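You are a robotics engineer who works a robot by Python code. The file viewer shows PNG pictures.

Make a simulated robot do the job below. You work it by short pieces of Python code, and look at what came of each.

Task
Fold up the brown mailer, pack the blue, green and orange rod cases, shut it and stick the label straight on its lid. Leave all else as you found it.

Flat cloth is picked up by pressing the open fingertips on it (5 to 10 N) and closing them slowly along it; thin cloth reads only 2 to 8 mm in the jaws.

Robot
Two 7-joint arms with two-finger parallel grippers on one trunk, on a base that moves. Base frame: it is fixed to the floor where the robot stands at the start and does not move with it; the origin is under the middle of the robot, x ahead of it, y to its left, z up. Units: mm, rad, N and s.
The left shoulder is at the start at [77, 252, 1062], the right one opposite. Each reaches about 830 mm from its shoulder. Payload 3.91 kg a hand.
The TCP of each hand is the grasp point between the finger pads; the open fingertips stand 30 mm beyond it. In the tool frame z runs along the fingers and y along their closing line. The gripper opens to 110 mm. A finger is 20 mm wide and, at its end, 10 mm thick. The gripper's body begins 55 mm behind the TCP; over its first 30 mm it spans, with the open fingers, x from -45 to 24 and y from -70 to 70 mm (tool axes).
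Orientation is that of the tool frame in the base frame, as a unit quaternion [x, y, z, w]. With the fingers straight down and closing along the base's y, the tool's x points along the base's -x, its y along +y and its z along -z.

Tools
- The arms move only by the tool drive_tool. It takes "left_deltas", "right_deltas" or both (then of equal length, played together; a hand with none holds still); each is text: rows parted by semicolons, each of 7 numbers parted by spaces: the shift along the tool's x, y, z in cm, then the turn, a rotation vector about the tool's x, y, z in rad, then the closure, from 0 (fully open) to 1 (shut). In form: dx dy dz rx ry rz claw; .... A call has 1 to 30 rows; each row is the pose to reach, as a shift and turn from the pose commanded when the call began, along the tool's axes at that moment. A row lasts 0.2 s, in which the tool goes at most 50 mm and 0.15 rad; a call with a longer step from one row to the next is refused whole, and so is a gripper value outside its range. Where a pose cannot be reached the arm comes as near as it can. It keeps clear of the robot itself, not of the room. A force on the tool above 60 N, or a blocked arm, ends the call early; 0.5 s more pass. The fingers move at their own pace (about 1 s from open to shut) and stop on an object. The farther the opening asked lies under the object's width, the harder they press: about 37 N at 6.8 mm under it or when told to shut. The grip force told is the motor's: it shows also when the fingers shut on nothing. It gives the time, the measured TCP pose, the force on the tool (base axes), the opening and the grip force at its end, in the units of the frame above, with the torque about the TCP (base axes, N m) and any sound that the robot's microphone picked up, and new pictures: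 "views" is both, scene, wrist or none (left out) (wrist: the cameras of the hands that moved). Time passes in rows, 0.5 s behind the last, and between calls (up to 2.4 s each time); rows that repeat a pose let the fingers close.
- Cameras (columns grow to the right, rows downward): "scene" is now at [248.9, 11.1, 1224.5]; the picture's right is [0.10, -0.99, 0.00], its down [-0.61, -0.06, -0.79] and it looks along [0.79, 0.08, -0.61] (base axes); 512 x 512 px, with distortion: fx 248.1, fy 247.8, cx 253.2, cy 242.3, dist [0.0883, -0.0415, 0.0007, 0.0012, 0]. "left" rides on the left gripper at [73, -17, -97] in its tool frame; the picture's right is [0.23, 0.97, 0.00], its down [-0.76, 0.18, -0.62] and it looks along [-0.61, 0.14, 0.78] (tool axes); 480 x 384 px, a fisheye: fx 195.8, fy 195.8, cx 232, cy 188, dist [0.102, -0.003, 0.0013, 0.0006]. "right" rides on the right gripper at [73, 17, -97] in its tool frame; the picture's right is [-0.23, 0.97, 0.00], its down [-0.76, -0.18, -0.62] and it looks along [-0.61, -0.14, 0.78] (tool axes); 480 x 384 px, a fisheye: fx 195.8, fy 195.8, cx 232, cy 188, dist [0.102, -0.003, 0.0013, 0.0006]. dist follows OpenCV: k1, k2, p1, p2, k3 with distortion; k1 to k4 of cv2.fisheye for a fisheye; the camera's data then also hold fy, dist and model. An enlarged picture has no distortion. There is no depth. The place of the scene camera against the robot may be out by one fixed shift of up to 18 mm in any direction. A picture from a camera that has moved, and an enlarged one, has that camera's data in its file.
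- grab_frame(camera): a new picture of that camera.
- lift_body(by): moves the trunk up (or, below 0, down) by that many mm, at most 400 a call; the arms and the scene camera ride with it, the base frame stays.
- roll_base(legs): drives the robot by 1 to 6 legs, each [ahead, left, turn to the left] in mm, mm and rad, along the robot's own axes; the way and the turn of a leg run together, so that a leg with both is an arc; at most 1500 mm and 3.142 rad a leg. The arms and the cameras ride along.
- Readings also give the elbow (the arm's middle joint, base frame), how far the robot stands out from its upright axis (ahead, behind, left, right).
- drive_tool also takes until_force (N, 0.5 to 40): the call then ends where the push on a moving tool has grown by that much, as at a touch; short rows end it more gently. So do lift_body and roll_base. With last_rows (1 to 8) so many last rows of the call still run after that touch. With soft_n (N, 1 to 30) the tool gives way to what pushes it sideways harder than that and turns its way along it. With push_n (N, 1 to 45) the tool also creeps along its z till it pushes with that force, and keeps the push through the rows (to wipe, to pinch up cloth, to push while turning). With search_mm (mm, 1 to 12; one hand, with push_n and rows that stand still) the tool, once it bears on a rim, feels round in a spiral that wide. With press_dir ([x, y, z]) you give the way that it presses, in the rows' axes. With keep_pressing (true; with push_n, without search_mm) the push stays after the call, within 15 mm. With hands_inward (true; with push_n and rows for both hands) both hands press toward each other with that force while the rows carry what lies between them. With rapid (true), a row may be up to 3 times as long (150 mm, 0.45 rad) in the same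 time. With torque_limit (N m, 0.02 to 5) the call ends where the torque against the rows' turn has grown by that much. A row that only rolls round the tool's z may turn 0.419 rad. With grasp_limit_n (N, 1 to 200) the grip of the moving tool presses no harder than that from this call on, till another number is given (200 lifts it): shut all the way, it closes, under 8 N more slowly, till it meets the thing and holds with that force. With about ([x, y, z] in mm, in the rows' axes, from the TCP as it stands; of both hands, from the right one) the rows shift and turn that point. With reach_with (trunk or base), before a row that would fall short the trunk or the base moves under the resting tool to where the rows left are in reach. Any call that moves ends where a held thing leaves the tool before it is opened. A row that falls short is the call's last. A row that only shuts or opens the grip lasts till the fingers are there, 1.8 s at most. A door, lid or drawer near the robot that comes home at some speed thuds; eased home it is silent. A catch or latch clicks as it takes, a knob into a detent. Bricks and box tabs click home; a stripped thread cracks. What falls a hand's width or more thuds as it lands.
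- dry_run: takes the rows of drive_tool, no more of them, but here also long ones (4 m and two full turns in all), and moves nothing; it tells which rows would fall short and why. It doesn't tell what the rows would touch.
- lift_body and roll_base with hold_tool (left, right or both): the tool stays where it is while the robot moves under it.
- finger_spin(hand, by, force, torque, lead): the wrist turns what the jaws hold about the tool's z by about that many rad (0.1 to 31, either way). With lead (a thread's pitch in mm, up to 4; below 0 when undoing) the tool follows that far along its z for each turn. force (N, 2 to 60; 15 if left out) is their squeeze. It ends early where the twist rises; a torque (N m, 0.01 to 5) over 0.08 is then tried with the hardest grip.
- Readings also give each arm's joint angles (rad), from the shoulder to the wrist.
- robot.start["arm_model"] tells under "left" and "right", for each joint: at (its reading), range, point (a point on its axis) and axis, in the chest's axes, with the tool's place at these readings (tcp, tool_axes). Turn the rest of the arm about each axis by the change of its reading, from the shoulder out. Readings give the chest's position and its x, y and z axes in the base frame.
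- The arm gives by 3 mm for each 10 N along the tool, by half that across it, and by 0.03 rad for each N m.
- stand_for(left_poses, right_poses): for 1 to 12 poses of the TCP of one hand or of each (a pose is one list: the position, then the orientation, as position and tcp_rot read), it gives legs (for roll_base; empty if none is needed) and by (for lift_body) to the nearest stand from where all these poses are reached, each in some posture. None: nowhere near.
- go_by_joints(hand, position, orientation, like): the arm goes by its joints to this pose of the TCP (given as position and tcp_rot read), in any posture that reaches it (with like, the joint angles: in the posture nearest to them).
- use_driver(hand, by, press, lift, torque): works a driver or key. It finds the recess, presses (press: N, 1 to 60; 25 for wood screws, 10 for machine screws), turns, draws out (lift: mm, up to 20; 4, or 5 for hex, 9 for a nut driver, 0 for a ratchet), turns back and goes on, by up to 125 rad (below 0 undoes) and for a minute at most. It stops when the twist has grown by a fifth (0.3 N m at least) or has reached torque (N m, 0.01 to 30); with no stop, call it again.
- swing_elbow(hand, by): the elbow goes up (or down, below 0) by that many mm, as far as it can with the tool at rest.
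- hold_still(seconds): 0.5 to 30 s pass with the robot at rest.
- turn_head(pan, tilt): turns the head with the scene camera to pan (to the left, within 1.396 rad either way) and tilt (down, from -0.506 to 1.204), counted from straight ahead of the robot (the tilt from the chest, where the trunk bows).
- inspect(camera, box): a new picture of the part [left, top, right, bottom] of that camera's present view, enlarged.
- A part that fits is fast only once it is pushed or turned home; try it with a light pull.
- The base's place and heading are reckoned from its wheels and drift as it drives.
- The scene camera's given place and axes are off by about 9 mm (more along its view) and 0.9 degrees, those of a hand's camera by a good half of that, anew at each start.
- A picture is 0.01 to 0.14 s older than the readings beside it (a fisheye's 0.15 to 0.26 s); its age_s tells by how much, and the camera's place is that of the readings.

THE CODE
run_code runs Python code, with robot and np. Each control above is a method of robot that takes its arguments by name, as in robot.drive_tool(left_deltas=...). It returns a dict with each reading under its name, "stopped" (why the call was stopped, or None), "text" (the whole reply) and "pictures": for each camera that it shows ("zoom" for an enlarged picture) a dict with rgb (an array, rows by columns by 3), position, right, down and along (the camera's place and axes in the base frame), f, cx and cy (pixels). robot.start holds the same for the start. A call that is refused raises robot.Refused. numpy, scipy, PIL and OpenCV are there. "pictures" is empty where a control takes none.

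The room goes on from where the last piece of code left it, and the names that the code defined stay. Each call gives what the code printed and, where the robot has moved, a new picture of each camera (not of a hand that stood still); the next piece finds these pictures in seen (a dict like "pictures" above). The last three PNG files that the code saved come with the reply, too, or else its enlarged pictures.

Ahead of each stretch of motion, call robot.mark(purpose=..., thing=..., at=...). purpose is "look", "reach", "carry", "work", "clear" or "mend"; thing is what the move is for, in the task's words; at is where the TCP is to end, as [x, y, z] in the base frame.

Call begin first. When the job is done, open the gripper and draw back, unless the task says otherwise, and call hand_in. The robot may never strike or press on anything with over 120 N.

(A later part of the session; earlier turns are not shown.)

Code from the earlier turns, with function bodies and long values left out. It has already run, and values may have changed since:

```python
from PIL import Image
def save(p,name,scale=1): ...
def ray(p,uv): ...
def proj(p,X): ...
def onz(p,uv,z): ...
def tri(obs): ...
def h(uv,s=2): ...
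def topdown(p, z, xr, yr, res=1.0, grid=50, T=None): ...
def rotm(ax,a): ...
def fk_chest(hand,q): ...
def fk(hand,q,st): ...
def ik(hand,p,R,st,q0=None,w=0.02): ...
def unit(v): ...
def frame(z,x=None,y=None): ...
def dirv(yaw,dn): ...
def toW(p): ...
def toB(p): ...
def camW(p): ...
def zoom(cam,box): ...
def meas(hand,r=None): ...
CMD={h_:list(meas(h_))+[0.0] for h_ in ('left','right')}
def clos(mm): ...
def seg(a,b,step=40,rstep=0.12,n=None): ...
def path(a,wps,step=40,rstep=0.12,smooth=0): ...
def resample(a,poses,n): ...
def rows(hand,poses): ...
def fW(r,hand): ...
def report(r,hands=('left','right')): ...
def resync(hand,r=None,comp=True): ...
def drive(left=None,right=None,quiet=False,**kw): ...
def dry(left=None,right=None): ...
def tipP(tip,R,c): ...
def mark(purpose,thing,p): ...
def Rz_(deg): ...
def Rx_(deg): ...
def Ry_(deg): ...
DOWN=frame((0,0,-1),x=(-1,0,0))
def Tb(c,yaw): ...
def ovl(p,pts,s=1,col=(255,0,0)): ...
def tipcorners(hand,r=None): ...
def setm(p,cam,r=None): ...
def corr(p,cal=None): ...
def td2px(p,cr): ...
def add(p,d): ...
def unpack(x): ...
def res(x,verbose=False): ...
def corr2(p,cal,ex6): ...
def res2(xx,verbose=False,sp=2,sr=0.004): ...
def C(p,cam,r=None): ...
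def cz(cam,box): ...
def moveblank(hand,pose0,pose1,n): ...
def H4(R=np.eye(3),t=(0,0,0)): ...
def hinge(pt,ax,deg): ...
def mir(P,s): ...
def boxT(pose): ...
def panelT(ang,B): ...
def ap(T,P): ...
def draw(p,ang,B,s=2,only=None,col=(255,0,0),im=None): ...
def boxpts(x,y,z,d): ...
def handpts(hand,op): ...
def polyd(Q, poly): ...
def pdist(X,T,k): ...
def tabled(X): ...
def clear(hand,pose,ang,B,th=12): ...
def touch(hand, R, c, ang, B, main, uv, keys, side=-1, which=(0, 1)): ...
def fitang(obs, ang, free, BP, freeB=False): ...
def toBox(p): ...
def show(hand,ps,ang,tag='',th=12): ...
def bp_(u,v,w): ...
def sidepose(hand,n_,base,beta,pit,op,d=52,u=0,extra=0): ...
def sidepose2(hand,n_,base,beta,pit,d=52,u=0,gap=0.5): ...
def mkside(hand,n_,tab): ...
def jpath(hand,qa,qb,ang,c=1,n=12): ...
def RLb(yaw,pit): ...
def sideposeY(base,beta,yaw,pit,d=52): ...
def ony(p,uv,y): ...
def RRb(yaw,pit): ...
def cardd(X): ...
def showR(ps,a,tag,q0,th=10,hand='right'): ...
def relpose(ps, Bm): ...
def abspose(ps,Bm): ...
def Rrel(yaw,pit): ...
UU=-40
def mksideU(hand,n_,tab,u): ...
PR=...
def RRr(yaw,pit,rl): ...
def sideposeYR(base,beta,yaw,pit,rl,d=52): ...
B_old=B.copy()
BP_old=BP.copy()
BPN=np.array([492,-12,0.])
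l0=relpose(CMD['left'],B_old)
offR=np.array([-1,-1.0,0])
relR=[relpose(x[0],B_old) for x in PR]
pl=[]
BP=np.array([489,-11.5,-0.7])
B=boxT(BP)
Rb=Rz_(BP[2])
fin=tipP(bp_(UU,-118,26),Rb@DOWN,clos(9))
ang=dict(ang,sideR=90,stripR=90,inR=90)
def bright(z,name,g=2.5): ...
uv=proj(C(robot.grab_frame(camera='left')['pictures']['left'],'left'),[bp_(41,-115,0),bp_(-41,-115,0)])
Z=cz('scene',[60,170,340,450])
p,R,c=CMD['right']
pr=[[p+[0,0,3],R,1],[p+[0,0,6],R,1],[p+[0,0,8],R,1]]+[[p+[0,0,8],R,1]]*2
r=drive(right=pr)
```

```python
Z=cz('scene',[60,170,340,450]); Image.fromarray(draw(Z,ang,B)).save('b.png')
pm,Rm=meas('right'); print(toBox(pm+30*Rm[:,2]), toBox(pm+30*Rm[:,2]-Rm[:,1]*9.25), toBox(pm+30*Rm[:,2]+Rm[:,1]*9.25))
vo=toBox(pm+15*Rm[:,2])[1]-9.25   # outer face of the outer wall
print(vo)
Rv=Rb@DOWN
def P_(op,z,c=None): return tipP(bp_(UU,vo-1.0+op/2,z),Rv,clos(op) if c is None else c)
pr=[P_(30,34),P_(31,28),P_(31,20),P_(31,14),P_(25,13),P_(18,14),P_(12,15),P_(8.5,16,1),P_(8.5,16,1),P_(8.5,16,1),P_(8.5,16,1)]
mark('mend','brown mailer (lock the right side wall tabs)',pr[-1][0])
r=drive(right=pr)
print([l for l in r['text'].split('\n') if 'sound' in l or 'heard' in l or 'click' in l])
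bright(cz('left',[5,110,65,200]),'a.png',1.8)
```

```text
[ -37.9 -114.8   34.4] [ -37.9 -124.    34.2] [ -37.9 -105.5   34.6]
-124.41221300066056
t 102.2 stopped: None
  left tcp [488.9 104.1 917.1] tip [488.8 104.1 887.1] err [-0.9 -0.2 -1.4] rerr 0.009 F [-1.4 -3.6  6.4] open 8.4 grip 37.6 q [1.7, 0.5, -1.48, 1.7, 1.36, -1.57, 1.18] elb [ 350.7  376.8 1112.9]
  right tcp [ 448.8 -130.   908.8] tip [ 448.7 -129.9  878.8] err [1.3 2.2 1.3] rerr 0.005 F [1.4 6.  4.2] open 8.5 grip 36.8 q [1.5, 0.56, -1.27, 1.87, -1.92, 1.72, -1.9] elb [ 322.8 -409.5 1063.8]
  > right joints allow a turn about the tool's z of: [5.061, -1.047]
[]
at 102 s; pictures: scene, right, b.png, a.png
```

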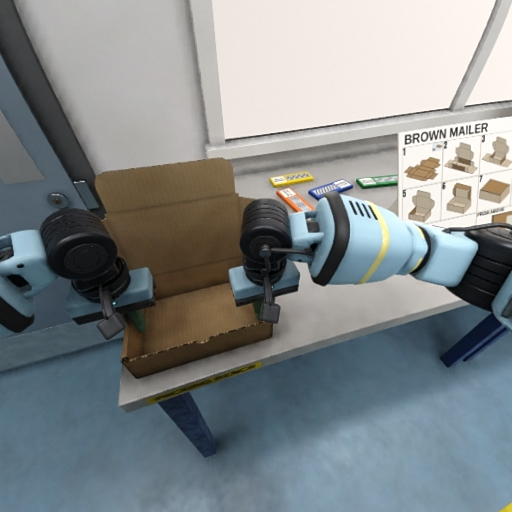

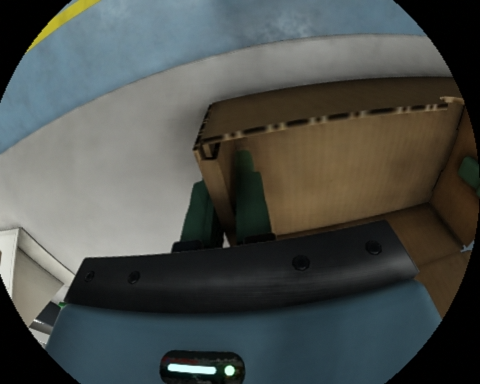

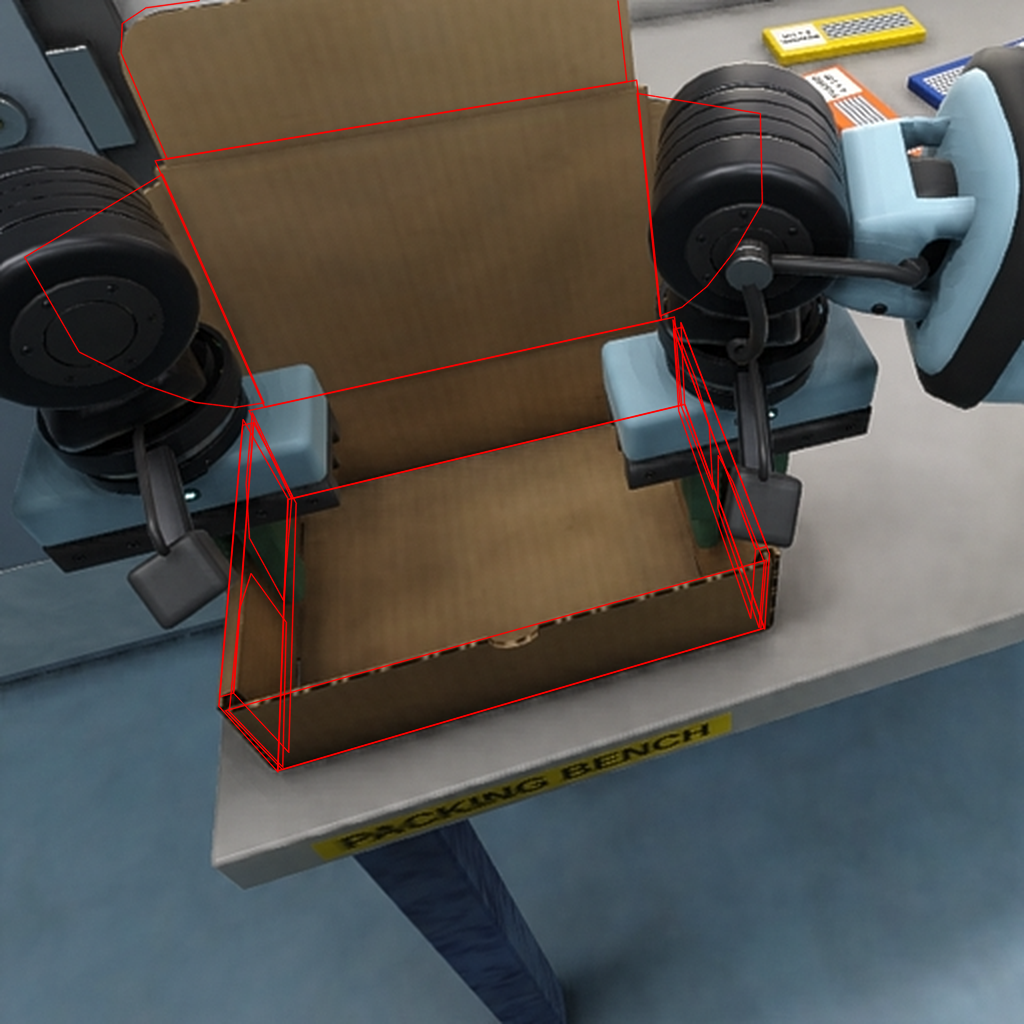

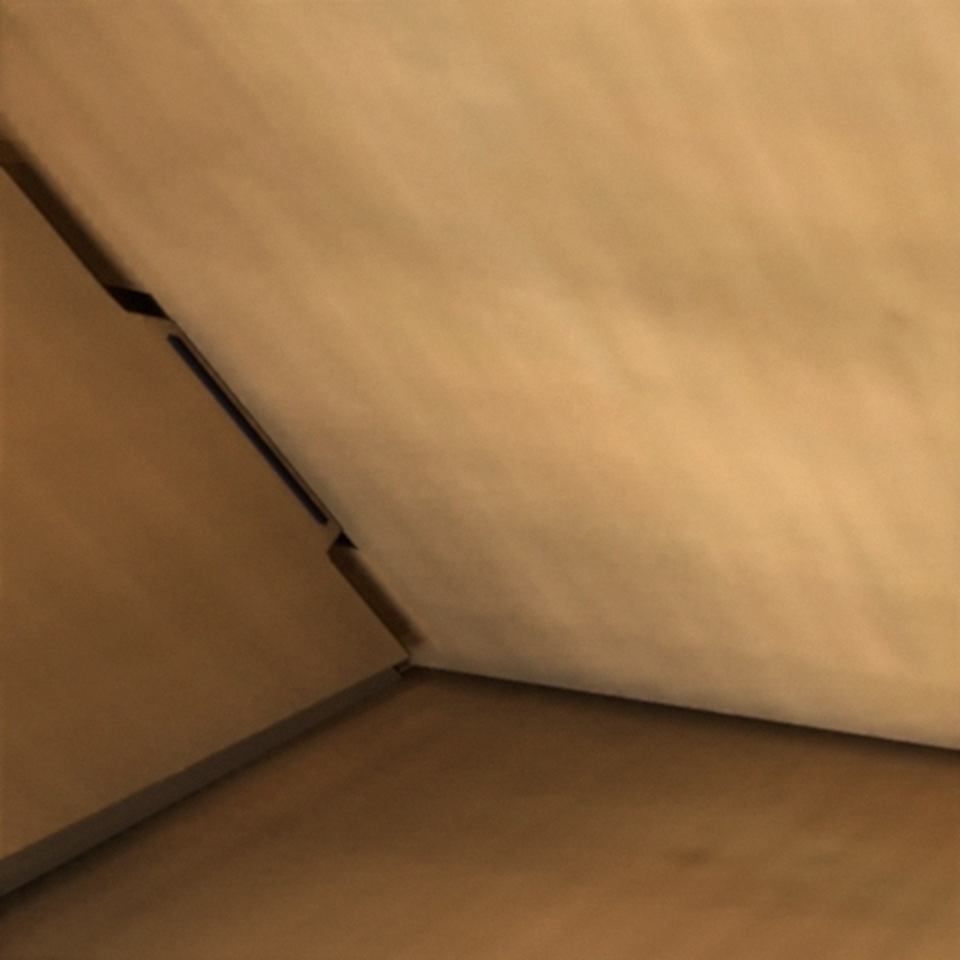

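```python
pm,Rm=meas('right'); pR=CMD['right'][0]+[0,2,0]; RR_=CMD['right'][1]; pL,RL_,_=CMD['left']
ops=(4,8,12,18,26)
pr=[[pR,RR_,clos(o)] for o in ops]; pl=[[pL,RL_,clos(o)] for o in ops]
mark('clear','brown mailer (side walls)',pR+[0,0,100])
r=drive(left=pl,right=pr)
print([l for l in r['text'].split('\n') if 'sound' in l or 'heard' in l or 'click' in l])
bright(cz('left',[5,110,65,200]),'a.png',1.8)
Rc=C(robot.grab_frame(camera='right')['pictures']['right'],'right'); uv=proj(Rc,[bp_(41,115,0)])[0]; print(uv)
bright(cz('right',[uv[0]-30,uv[1]-50,uv[0]+30,uv[1]+30]),'b.png',1.8)
Z=cz('scene',[60,170,340,450]); Image.fromarray(draw(Z,ang,B)).save('c.png')
```

```text
t 104.7 stopped: None
  left tcp [488.4 103.7 917.2] tip [488.3 103.6 887.2] err [-1.4 -0.6 -1.3] rerr 0.007 F [ 0.2 -1.1  0.5] open 26.2 grip 0.5 q [1.7, 0.5, -1.48, 1.71, 1.35, -1.57, 1.19] elb [ 348.9  379.5 1112.4]
  right tcp [ 448.9 -127.6  908.1] tip [ 448.8 -127.6  878.1] err [1.4 2.6 0.6] rerr 0.002 F [ 0.3  0.2 -0.6] open 26.2 grip 0.0 q [1.5, 0.55, -1.28, 1.87, -1.92, 1.72, -1.9] elb [ 321.7 -408.5 1060.9]
  > left joints allow a turn about the tool's z of: [4.189, -1.92]
  > right joints allow a turn about the tool's z of: [5.061, -1.047]
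[]
[438.5 182.2]
at 105 s; pictures: scene, right, left, a.png, b.png, c.png
```

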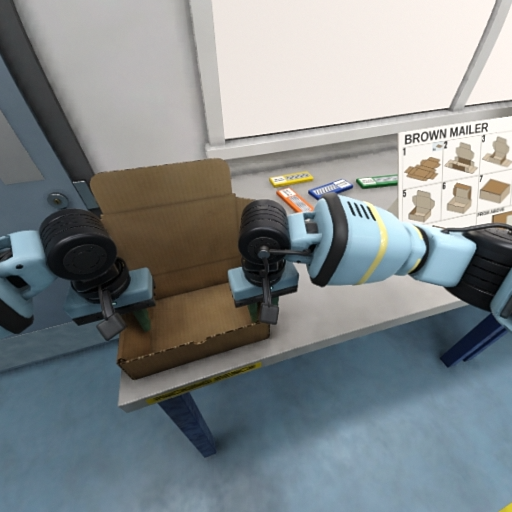

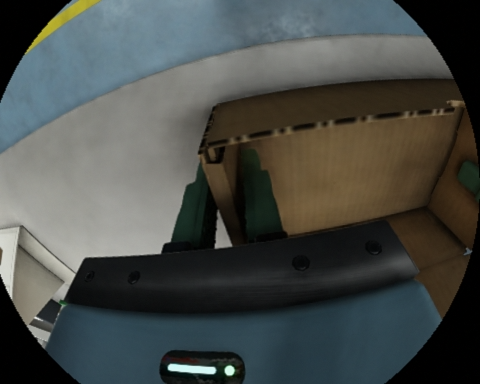

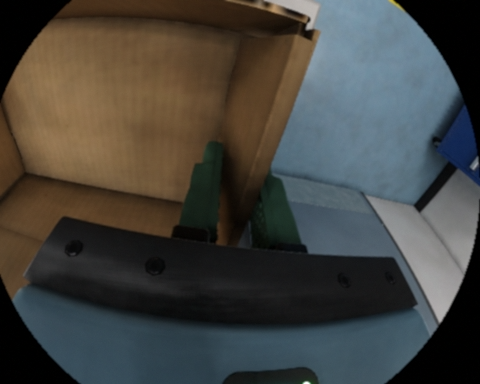

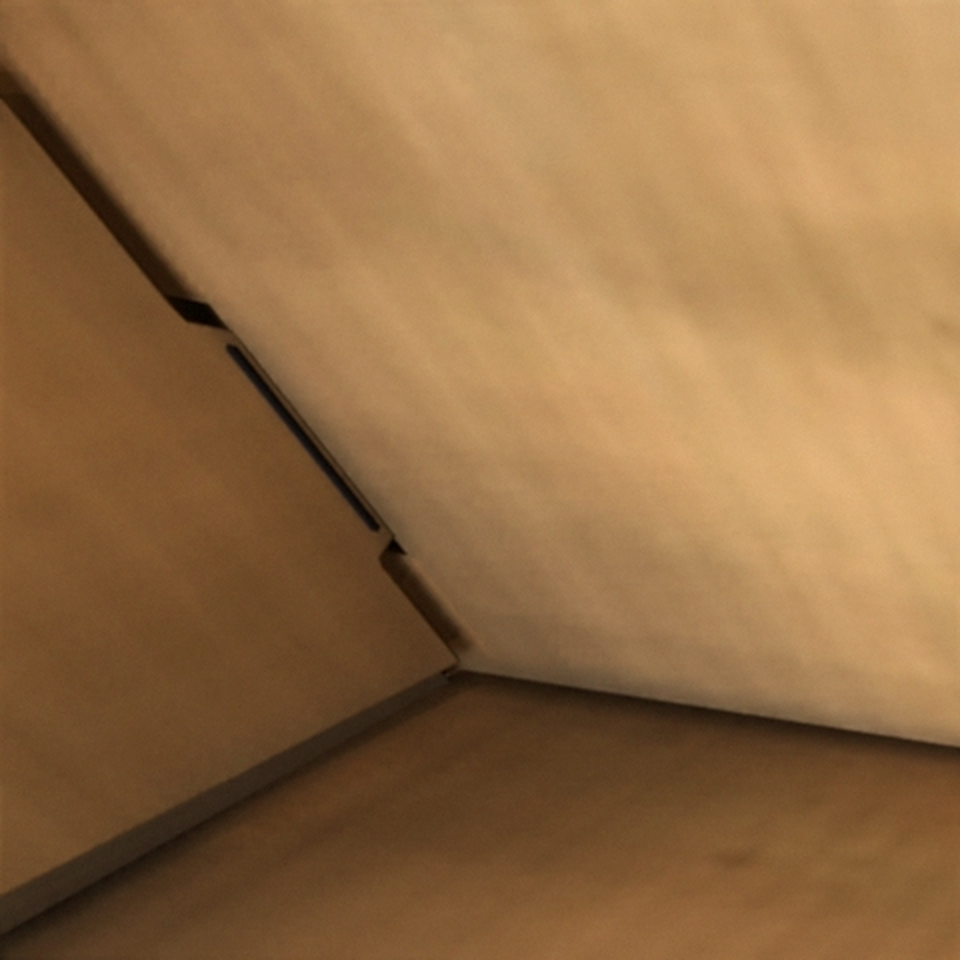

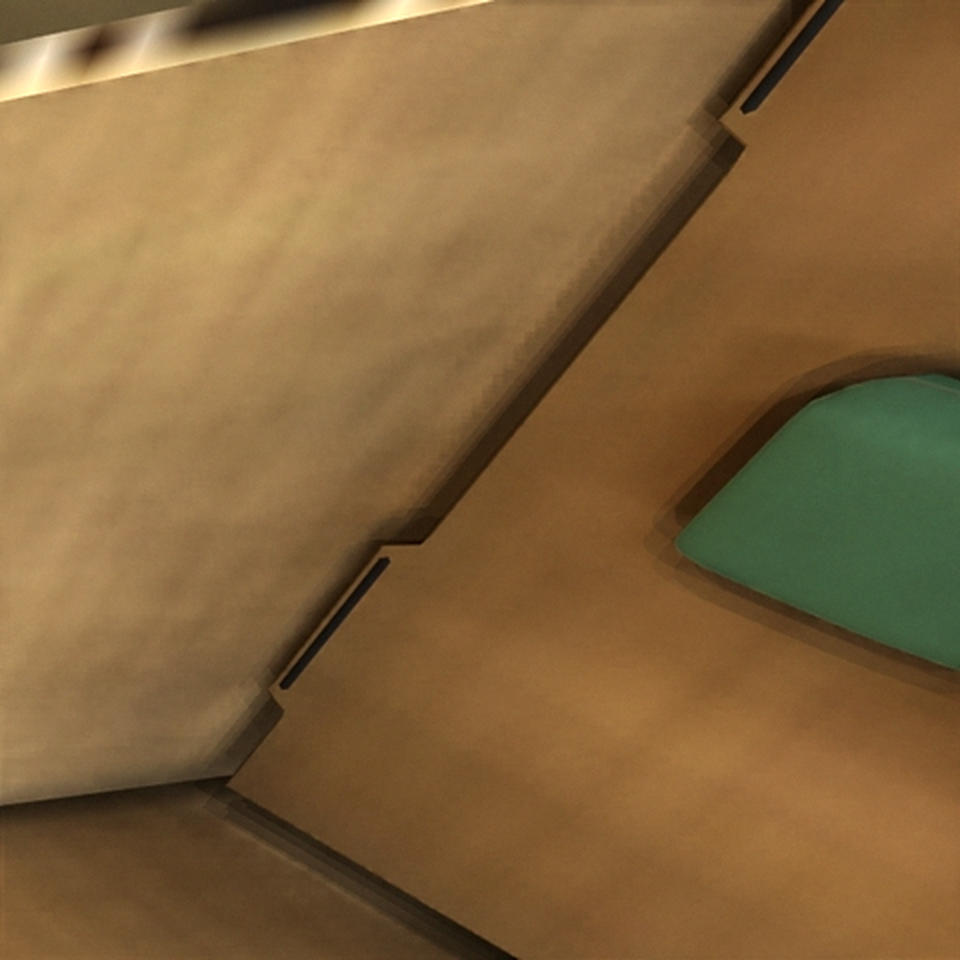

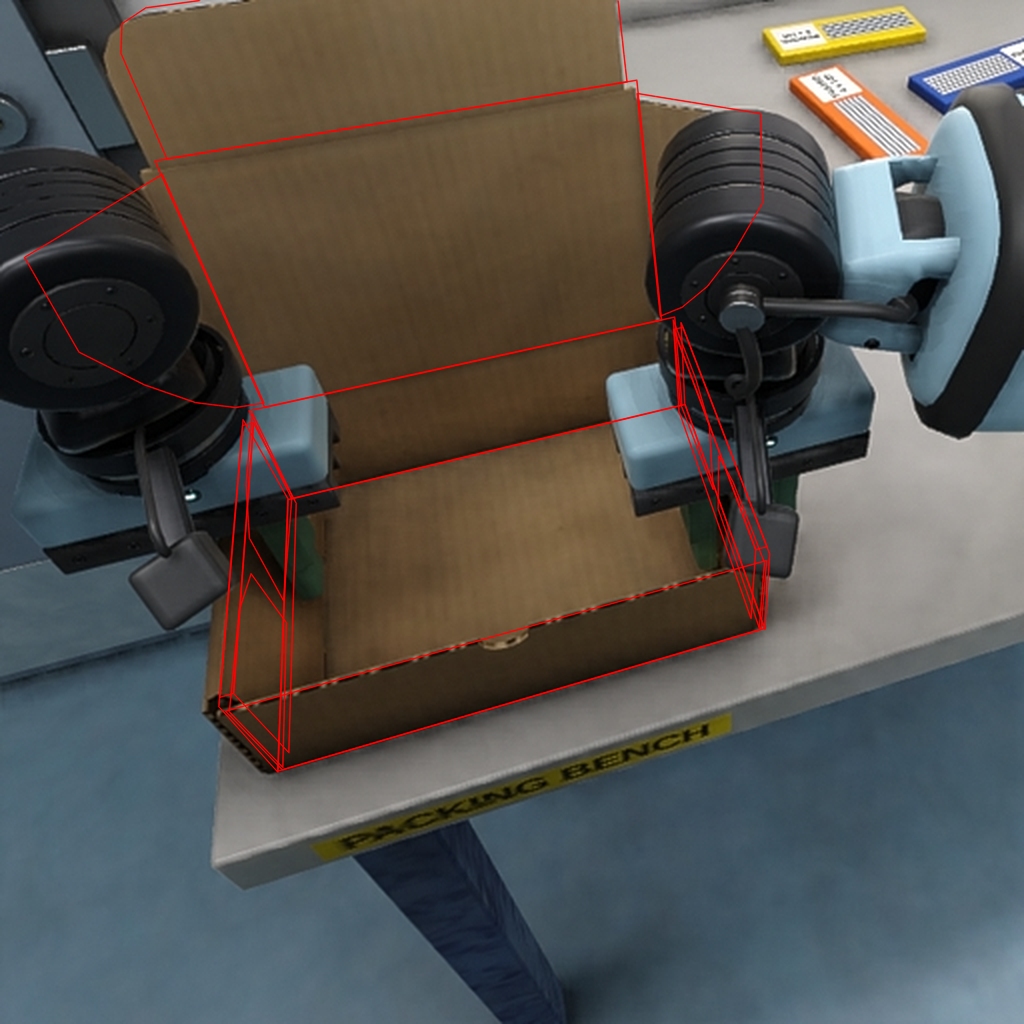

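```python
bright(cz('scene',[108,345,148,385]),'a.png',1.6)
bright(cz('left',[275,5,335,65]),'b.png',1.6)
bright(cz('right',[185,125,245,185]),'c.png',1.6)
```

```text
at 105 s; pictures: a.png, b.png, c.png
```

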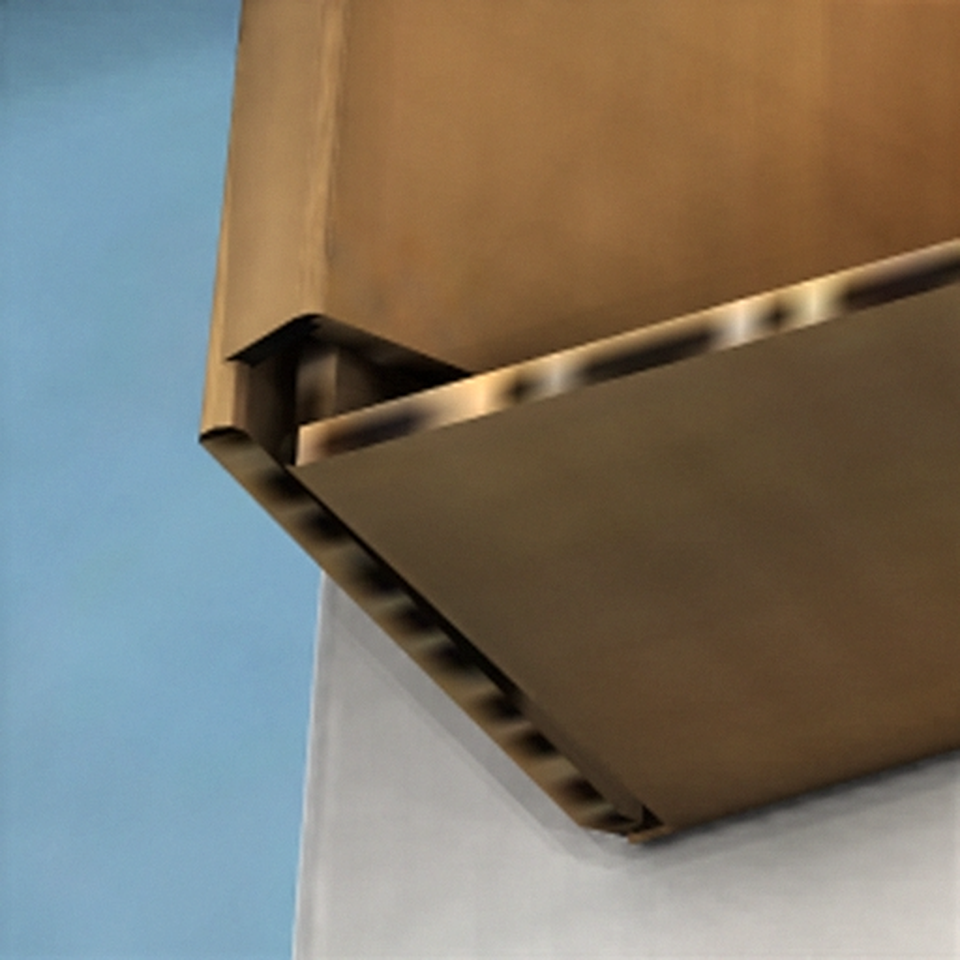

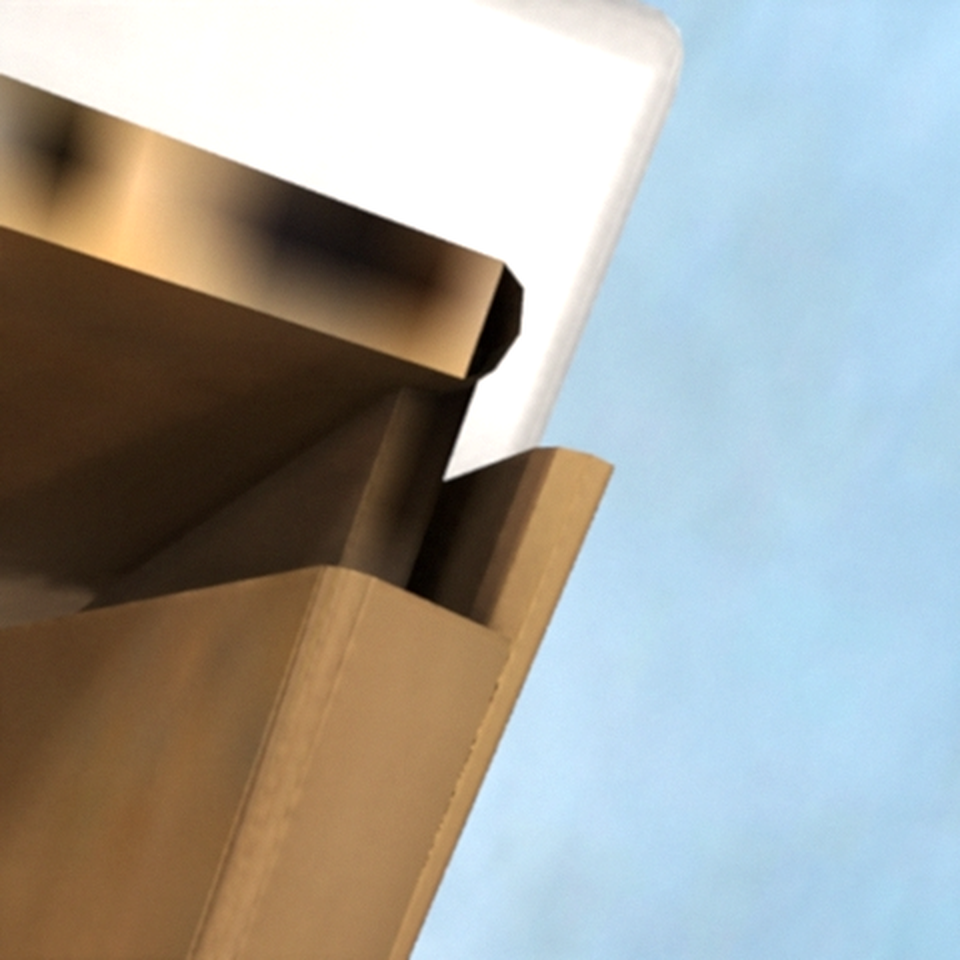

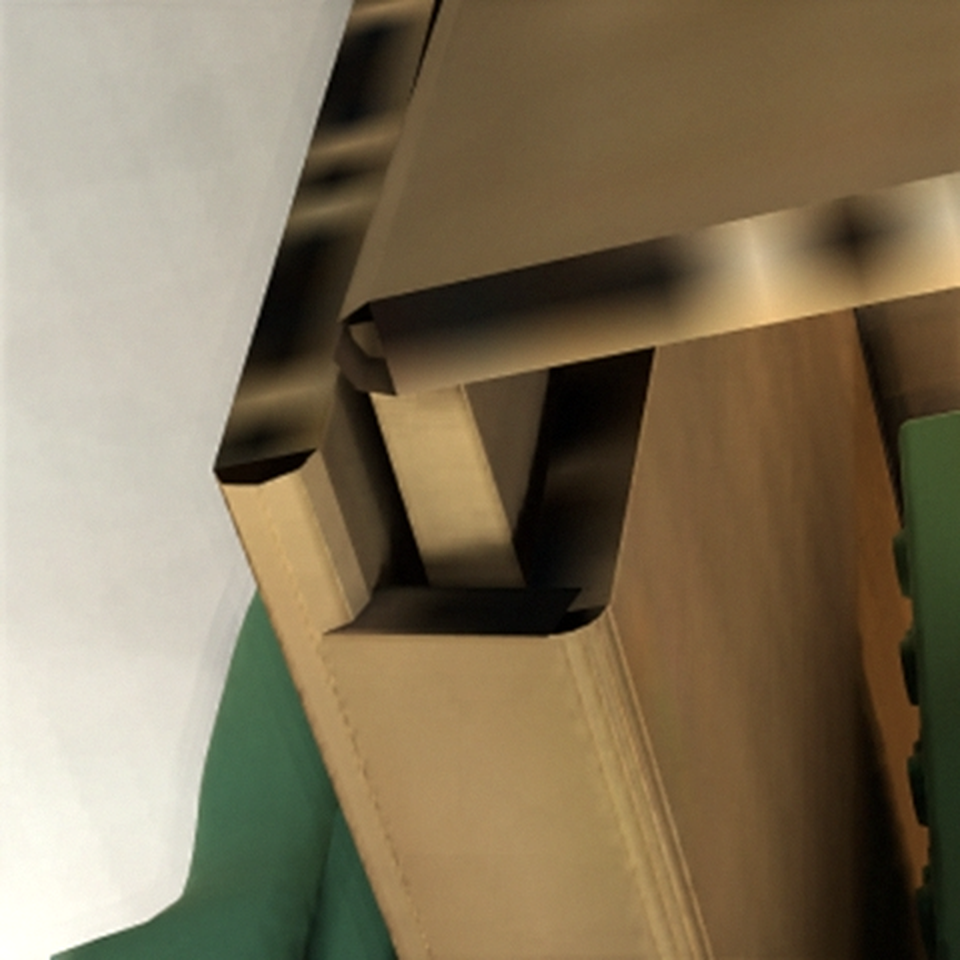

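```python
pL,RL_,_=CMD['left']; pR,RR_,_=CMD['right']
def at(p,y=None,z=None): 
    p=np.array(p,float)
    if y is not None: p[1]=y
    if z is not None: p[2]=z
    return p
zl=pL[2]; zr=pR[2]
pl=[[at(pL,106),RL_,clos(20)],[at(pL,109),RL_,clos(12)]]+[[at(pL,110),RL_,1]]*4
pr=[[at(pR,-128,zr+5),RR_,clos(26)],[at(pR,-128,zr+9),RR_,clos(14)]]+[[at(pR,-128,zr+9),RR_,1]]*4
mark('mend','brown mailer (seat the side wall tabs)',at(pL,110,zl-12))
r=drive(left=pl,right=pr,grasp_limit_n=20)
pl=[[at(pL,110,zl-d),RL_,1] for d in (3,6,9,12,15)]; pr=[[at(pR,-128,zr+9-d),RR_,1] for d in (3,6,9,12,15)]
r=drive(left=pl+[pl[-1]],right=pr+[pr[-1]])
bright(cz('left',[5,110,65,200]),'a.png',1.8)
Rc=C(robot.grab_frame(camera='right')['pictures']['right'],'right'); uv=proj(Rc,[bp_(41,118,0)])[0]
bright(cz('right',[uv[0]-30,uv[1]-50,uv[0]+30,uv[1]+30]),'b.png',1.8)
bright(cz('scene',[108,345,148,385]),'c.png',1.6)
```

```text
t 106.8 stopped: None
  left tcp [490.3 109.8 916.5] tip [490.3 109.8 886.5] err [ 0.6 -0.2 -2. ] rerr 0.010 F [-1.4 -6.4  0. ] open 8.8 grip 23.9 q [1.7, 0.51, -1.48, 1.71, 1.35, -1.57, 1.18] elb [ 347.7  383.2 1113. ]
  right tcp [ 448.2 -125.3  916.8] tip [ 448.  -125.2  886.8] err [0.6 2.7 0.3] rerr 0.007 F [ 2.   6.2 -0.1] open 8.6 grip 19.5 q [1.51, 0.54, -1.27, 1.87, -1.9, 1.74, -1.88] elb [ 325.5 -405.3 1065.6]
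  > left joints allow a turn about the tool's z of: [4.189, -1.92]
  > right joints allow a turn about the tool's z of: [4.887, -1.047]
t 108.1 stopped: None
  left tcp [489.2 109.6 913.6] tip [489.7 109.6 883.6] err [-0.5 -0.4 10.1] rerr 0.018 F [-0.  -2.2 29.8] open 8.8 grip 23.0 q [1.69, 0.52, -1.48, 1.71, 1.33, -1.56, 1.17] elb [ 347.4  384.  1111.3]
  right tcp [ 448.5 -126.6  913.9] tip [ 448.8 -126.5  883.9] err [ 1.   1.4 12.4] rerr 0.010 F [ 1.8  0.6 25. ] open 9.0 grip 20.9 q [1.5, 0.54, -1.28, 1.87, -1.92, 1.72, -1.89] elb [ 325.4 -400.5 1064.8]
  > left joints allow a turn about the tool's z of: [4.189, -1.92]
  > right joints allow a turn about the tool's z of: [5.061, -1.047]
at 108 s; pictures: scene, right, left, a.png, b.png, c.png
```

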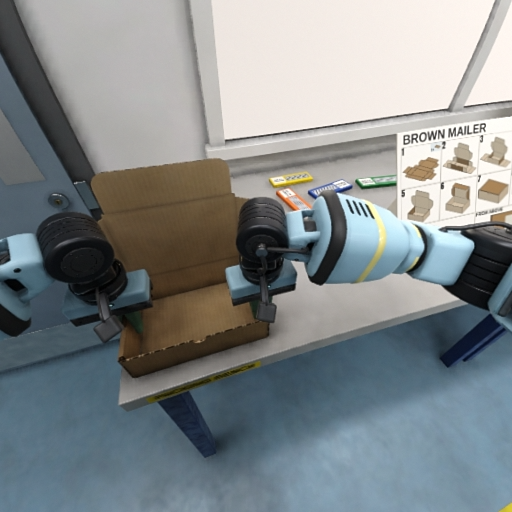

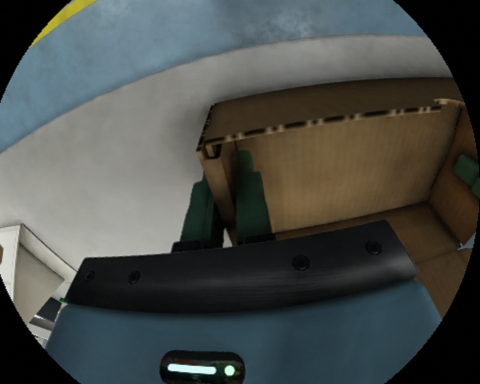

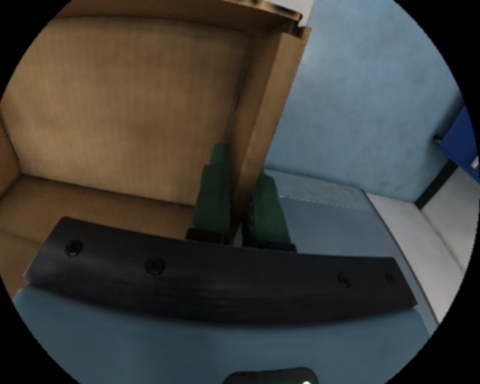

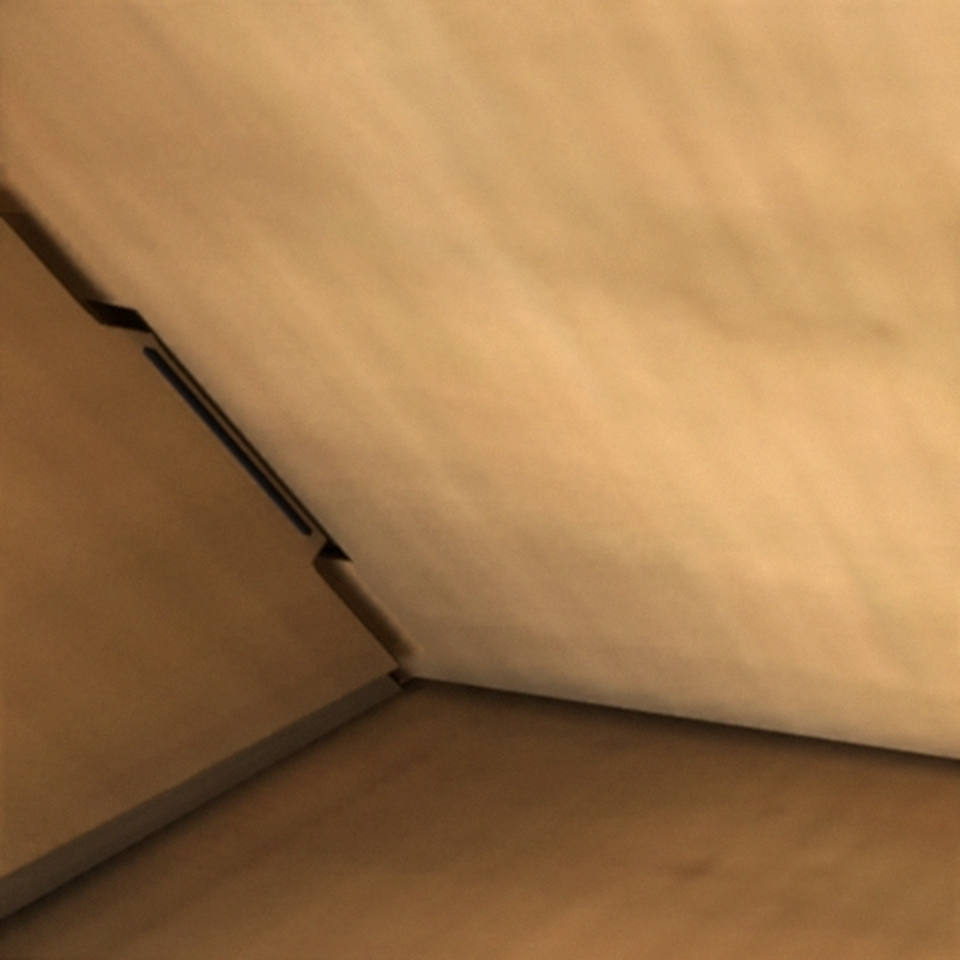

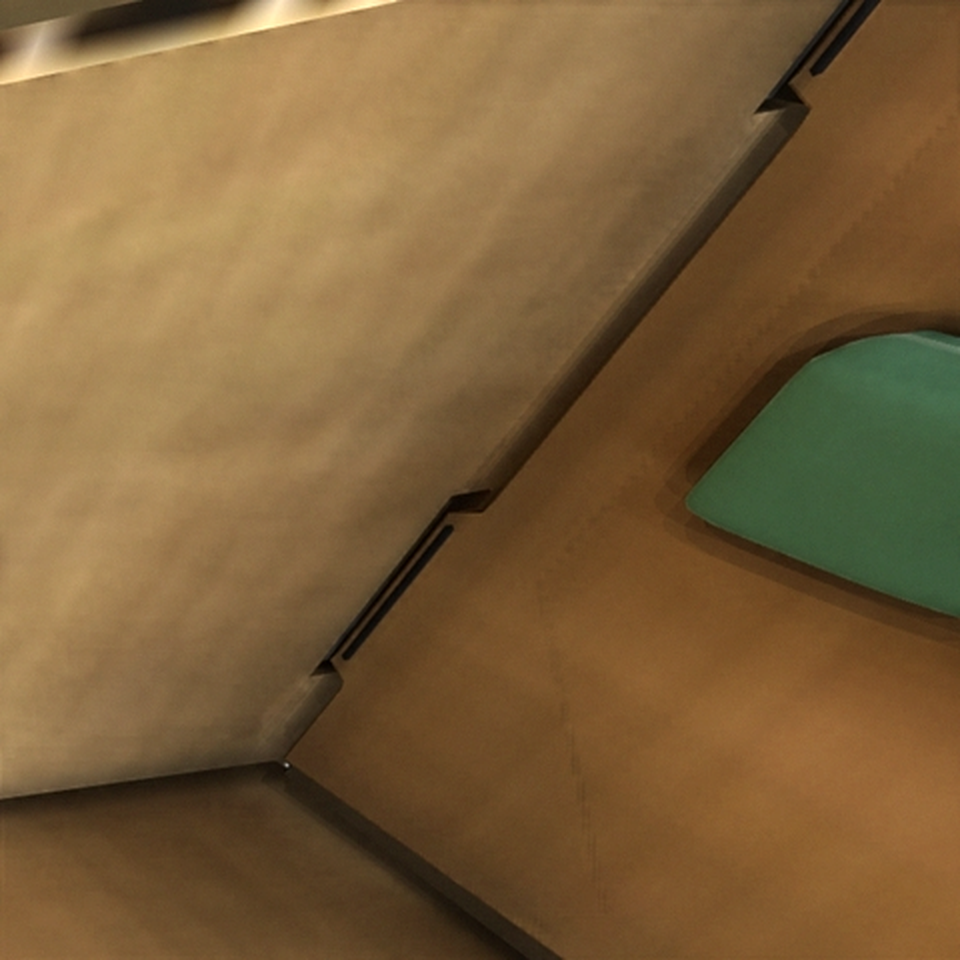

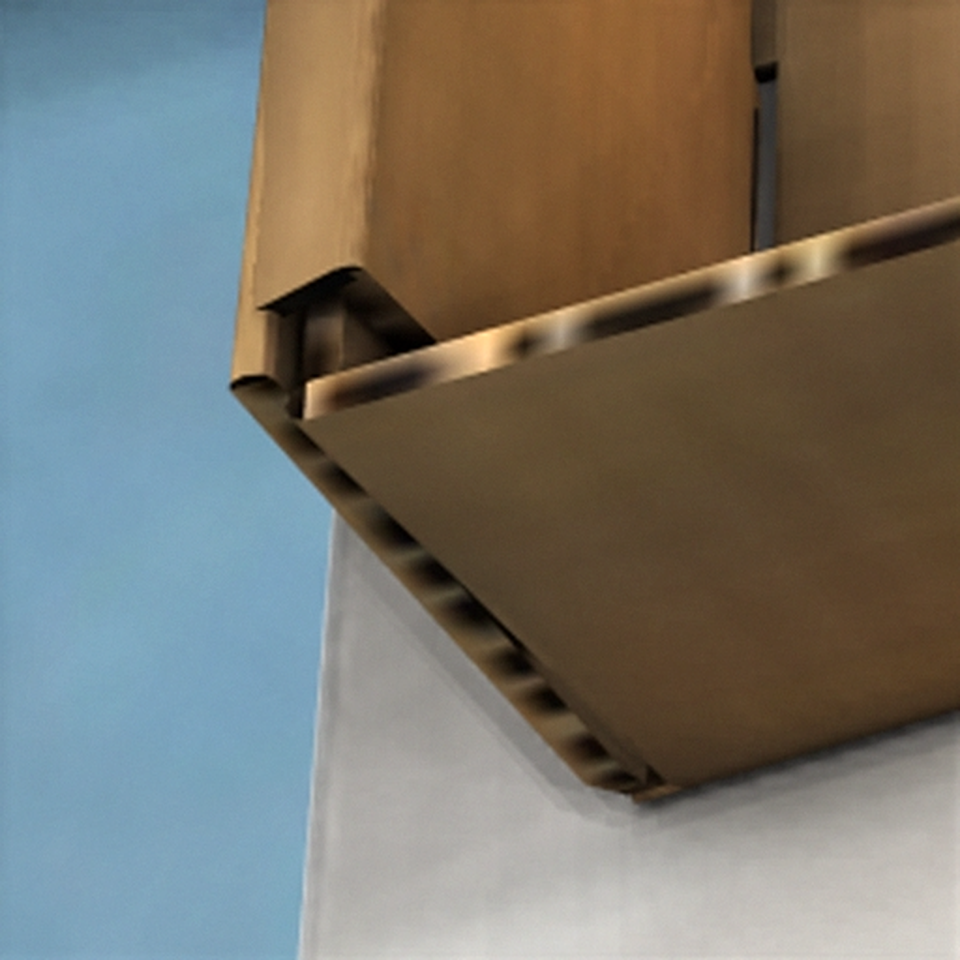

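```python
pL,RL_,_=CMD['left']; pR,RR_,_=CMD['right']
pl=[[pL-[0,0,d],RL_,1] for d in (2,4,6,8)]; pr=[[pR-[0,0,d],RR_,1] for d in (2,4,6,8)]
r=drive(left=pl+[pl[-1]]*2,right=pr+[pr[-1]]*2)
bright(cz('left',[5,110,65,200]),'a.png',1.8)
Rc=C(robot.grab_frame(camera='right')['pictures']['right'],'right'); uv=proj(Rc,[bp_(41,118,0)])[0]
bright(cz('right',[uv[0]-30,uv[1]-50,uv[0]+30,uv[1]+30]),'b.png',1.8)
bright(cz('scene',[108,345,148,385]),'c.png',1.6)
```

```text
t 110.0 stopped: None
  left tcp [489.5 110.3 905.3] tip [489.6 110.2 875.3] err [-0.3  0.3  9.8] rerr 0.014 F [-1.5 -4.6 22.2] open 9.2 grip 17.6 q [1.68, 0.51, -1.48, 1.7, 1.33, -1.55, 1.17] elb [ 345.9  383.6 1105.8]
  right tcp [ 448.5 -125.6  908.4] tip [ 448.7 -125.5  878.4] err [ 1.   2.4 14.9] rerr 0.008 F [-1.3  2.8 26.9] open 9.1 grip 21.4 q [1.5, 0.54, -1.28, 1.87, -1.93, 1.71, -1.9] elb [ 321.6 -406.3 1060.1]
  > left joints allow a turn about the tool's z of: [4.189, -2.094]
  > right joints allow a turn about the tool's z of: [5.061, -1.047]
  > heard: click, click
at 110 s; pictures: scene, right, left, a.png, b.png, c.png
```

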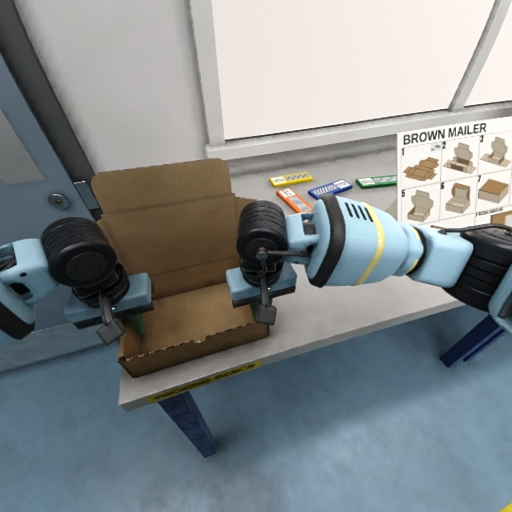

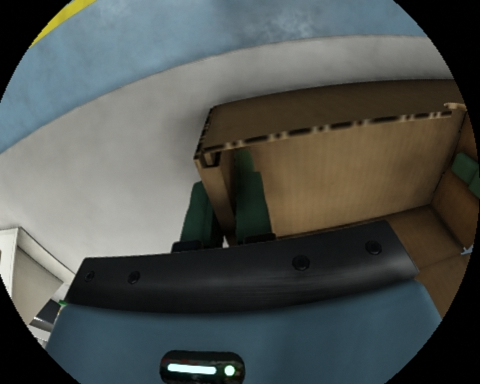

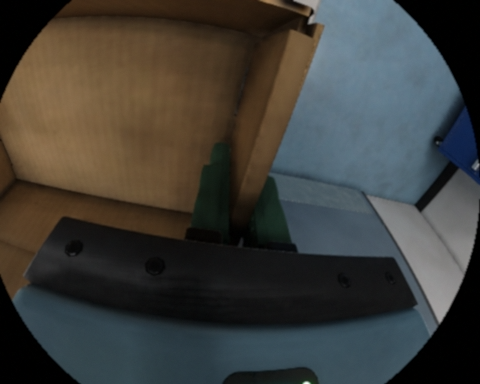

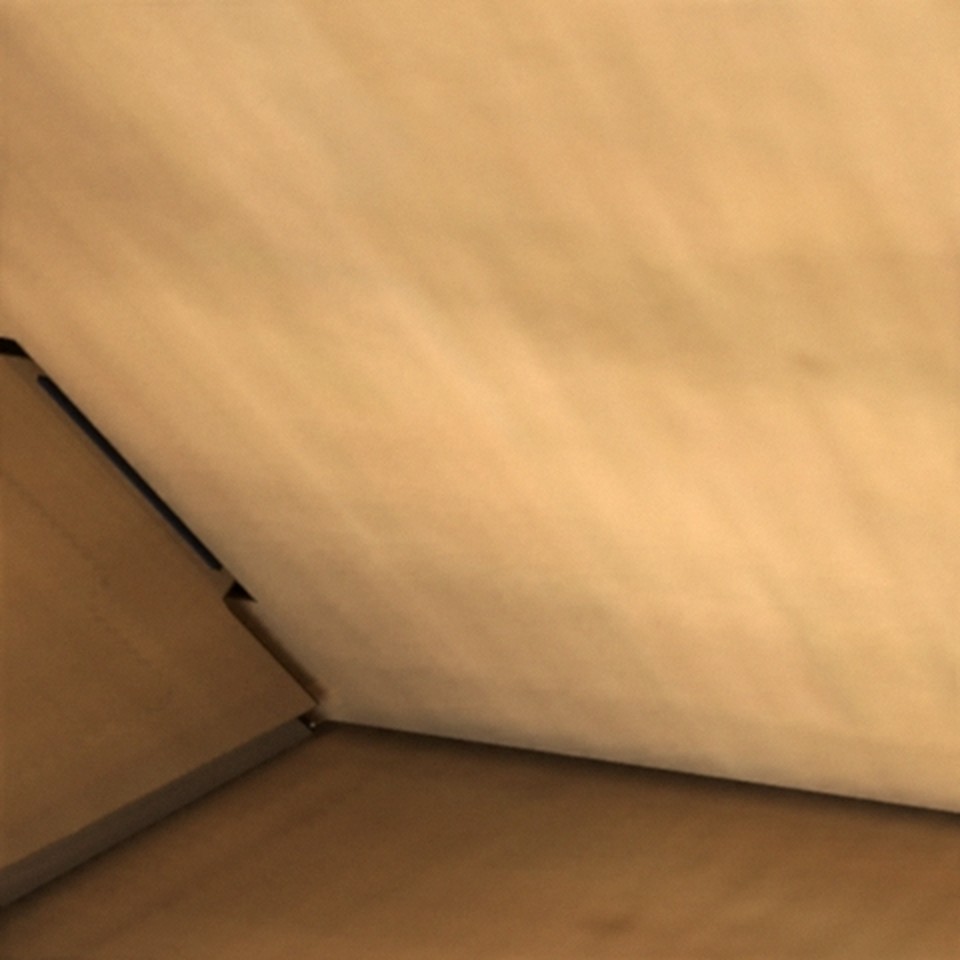

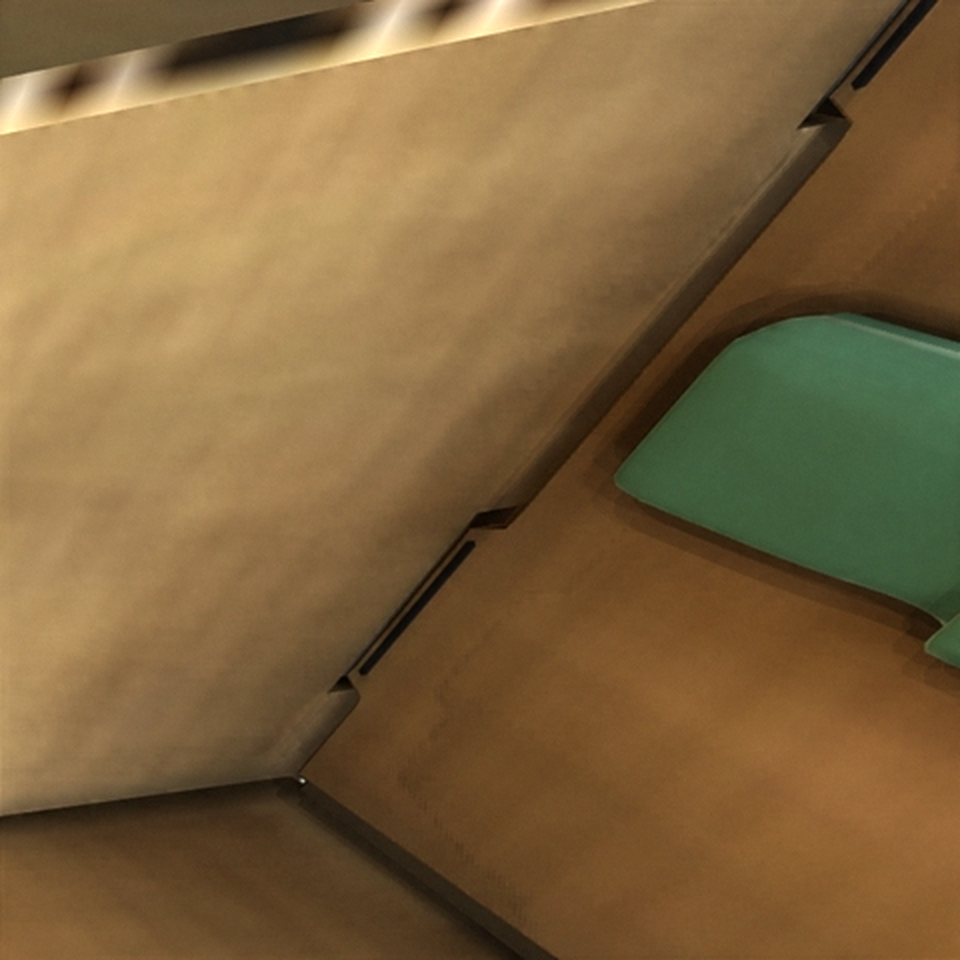

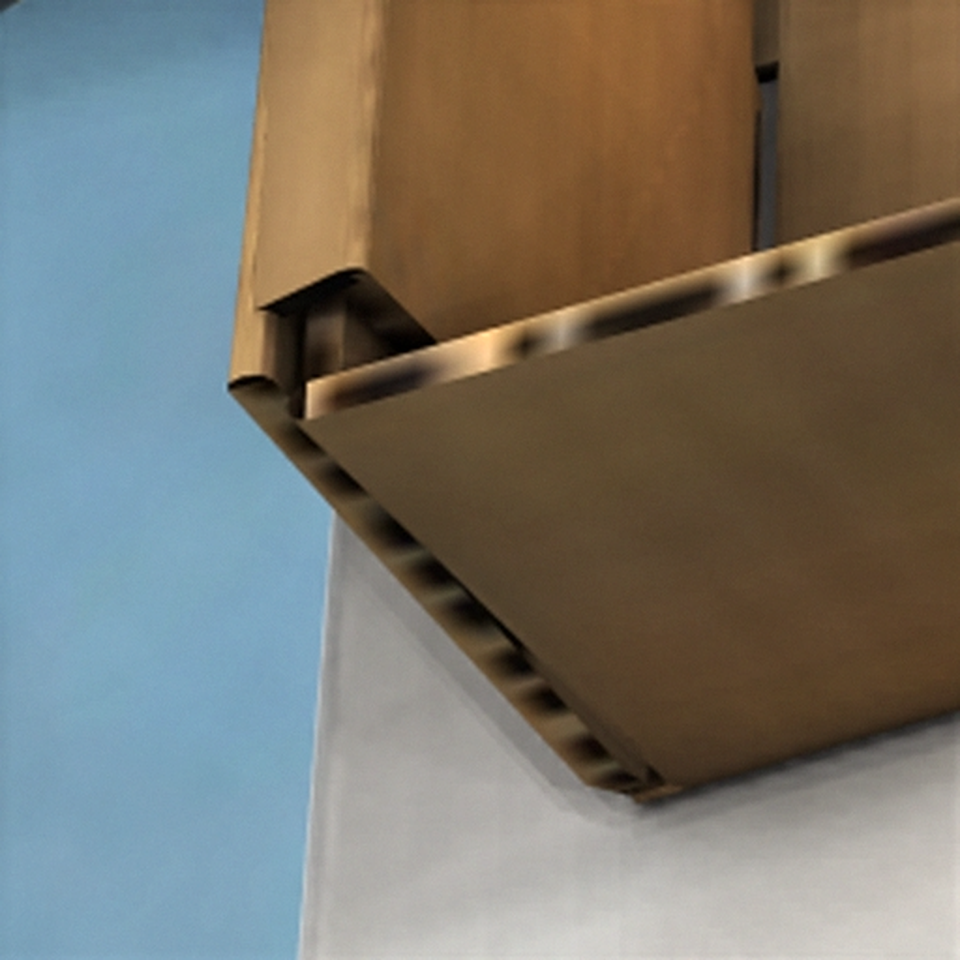

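```python
pL,RL_,_=CMD['left']; pR,RR_,_=CMD['right']
pl=[[pL-[0,0,d],RL_,1] for d in (0,2,4,6,8,10,12,14)]
pr=[[pR+[0,1,d],RR_,clos(o)] for d,o in ((5,0),(10,0),(14,0),(15,12),(15,20),(15,26),(15,26),(15,26))]
r=drive(left=pl+[pl[-1]],right=pr+[pr[-1]],grasp_limit_n=200)
bright(cz('left',[0,110,60,200]),'a.png',1.8)
Rc=C(robot.grab_frame(camera='right')['pictures']['right'],'right'); uv=proj(Rc,[bp_(41,118,0)])[0]
bright(cz('right',[uv[0]-30,uv[1]-50,uv[0]+30,uv[1]+30]),'b.png',1.8)
bright(cz('scene',[108,345,148,385]),'c.png',1.6)
```

```text
t 112.8 stopped: None
  left tcp [489.8 109.1 903.4] tip [490.4 109.  873.4] err [ 0.1 -0.9 21.9] rerr 0.023 F [-7.2  2.  46.1] open 8.8 grip 37.0 q [1.67, 0.51, -1.48, 1.7, 1.31, -1.55, 1.17] elb [ 347.3  381.6 1104.5]
  right tcp [ 449.4 -126.2  909. ] tip [ 449.3 -126.1  879. ] err [1.8 0.8 0.5] rerr 0.006 F [ 0.4 -0.1  0. ] open 26.3 grip 0.2 q [1.5, 0.55, -1.28, 1.86, -1.92, 1.72, -1.9] elb [ 323.9 -406.8 1061.6]
  > left joints allow a turn about the tool's z of: [4.189, -1.92]
  > right joints allow a turn about the tool's z of: [5.061, -1.047]
at 113 s; pictures: scene, right, a.png, b.png, c.png
```

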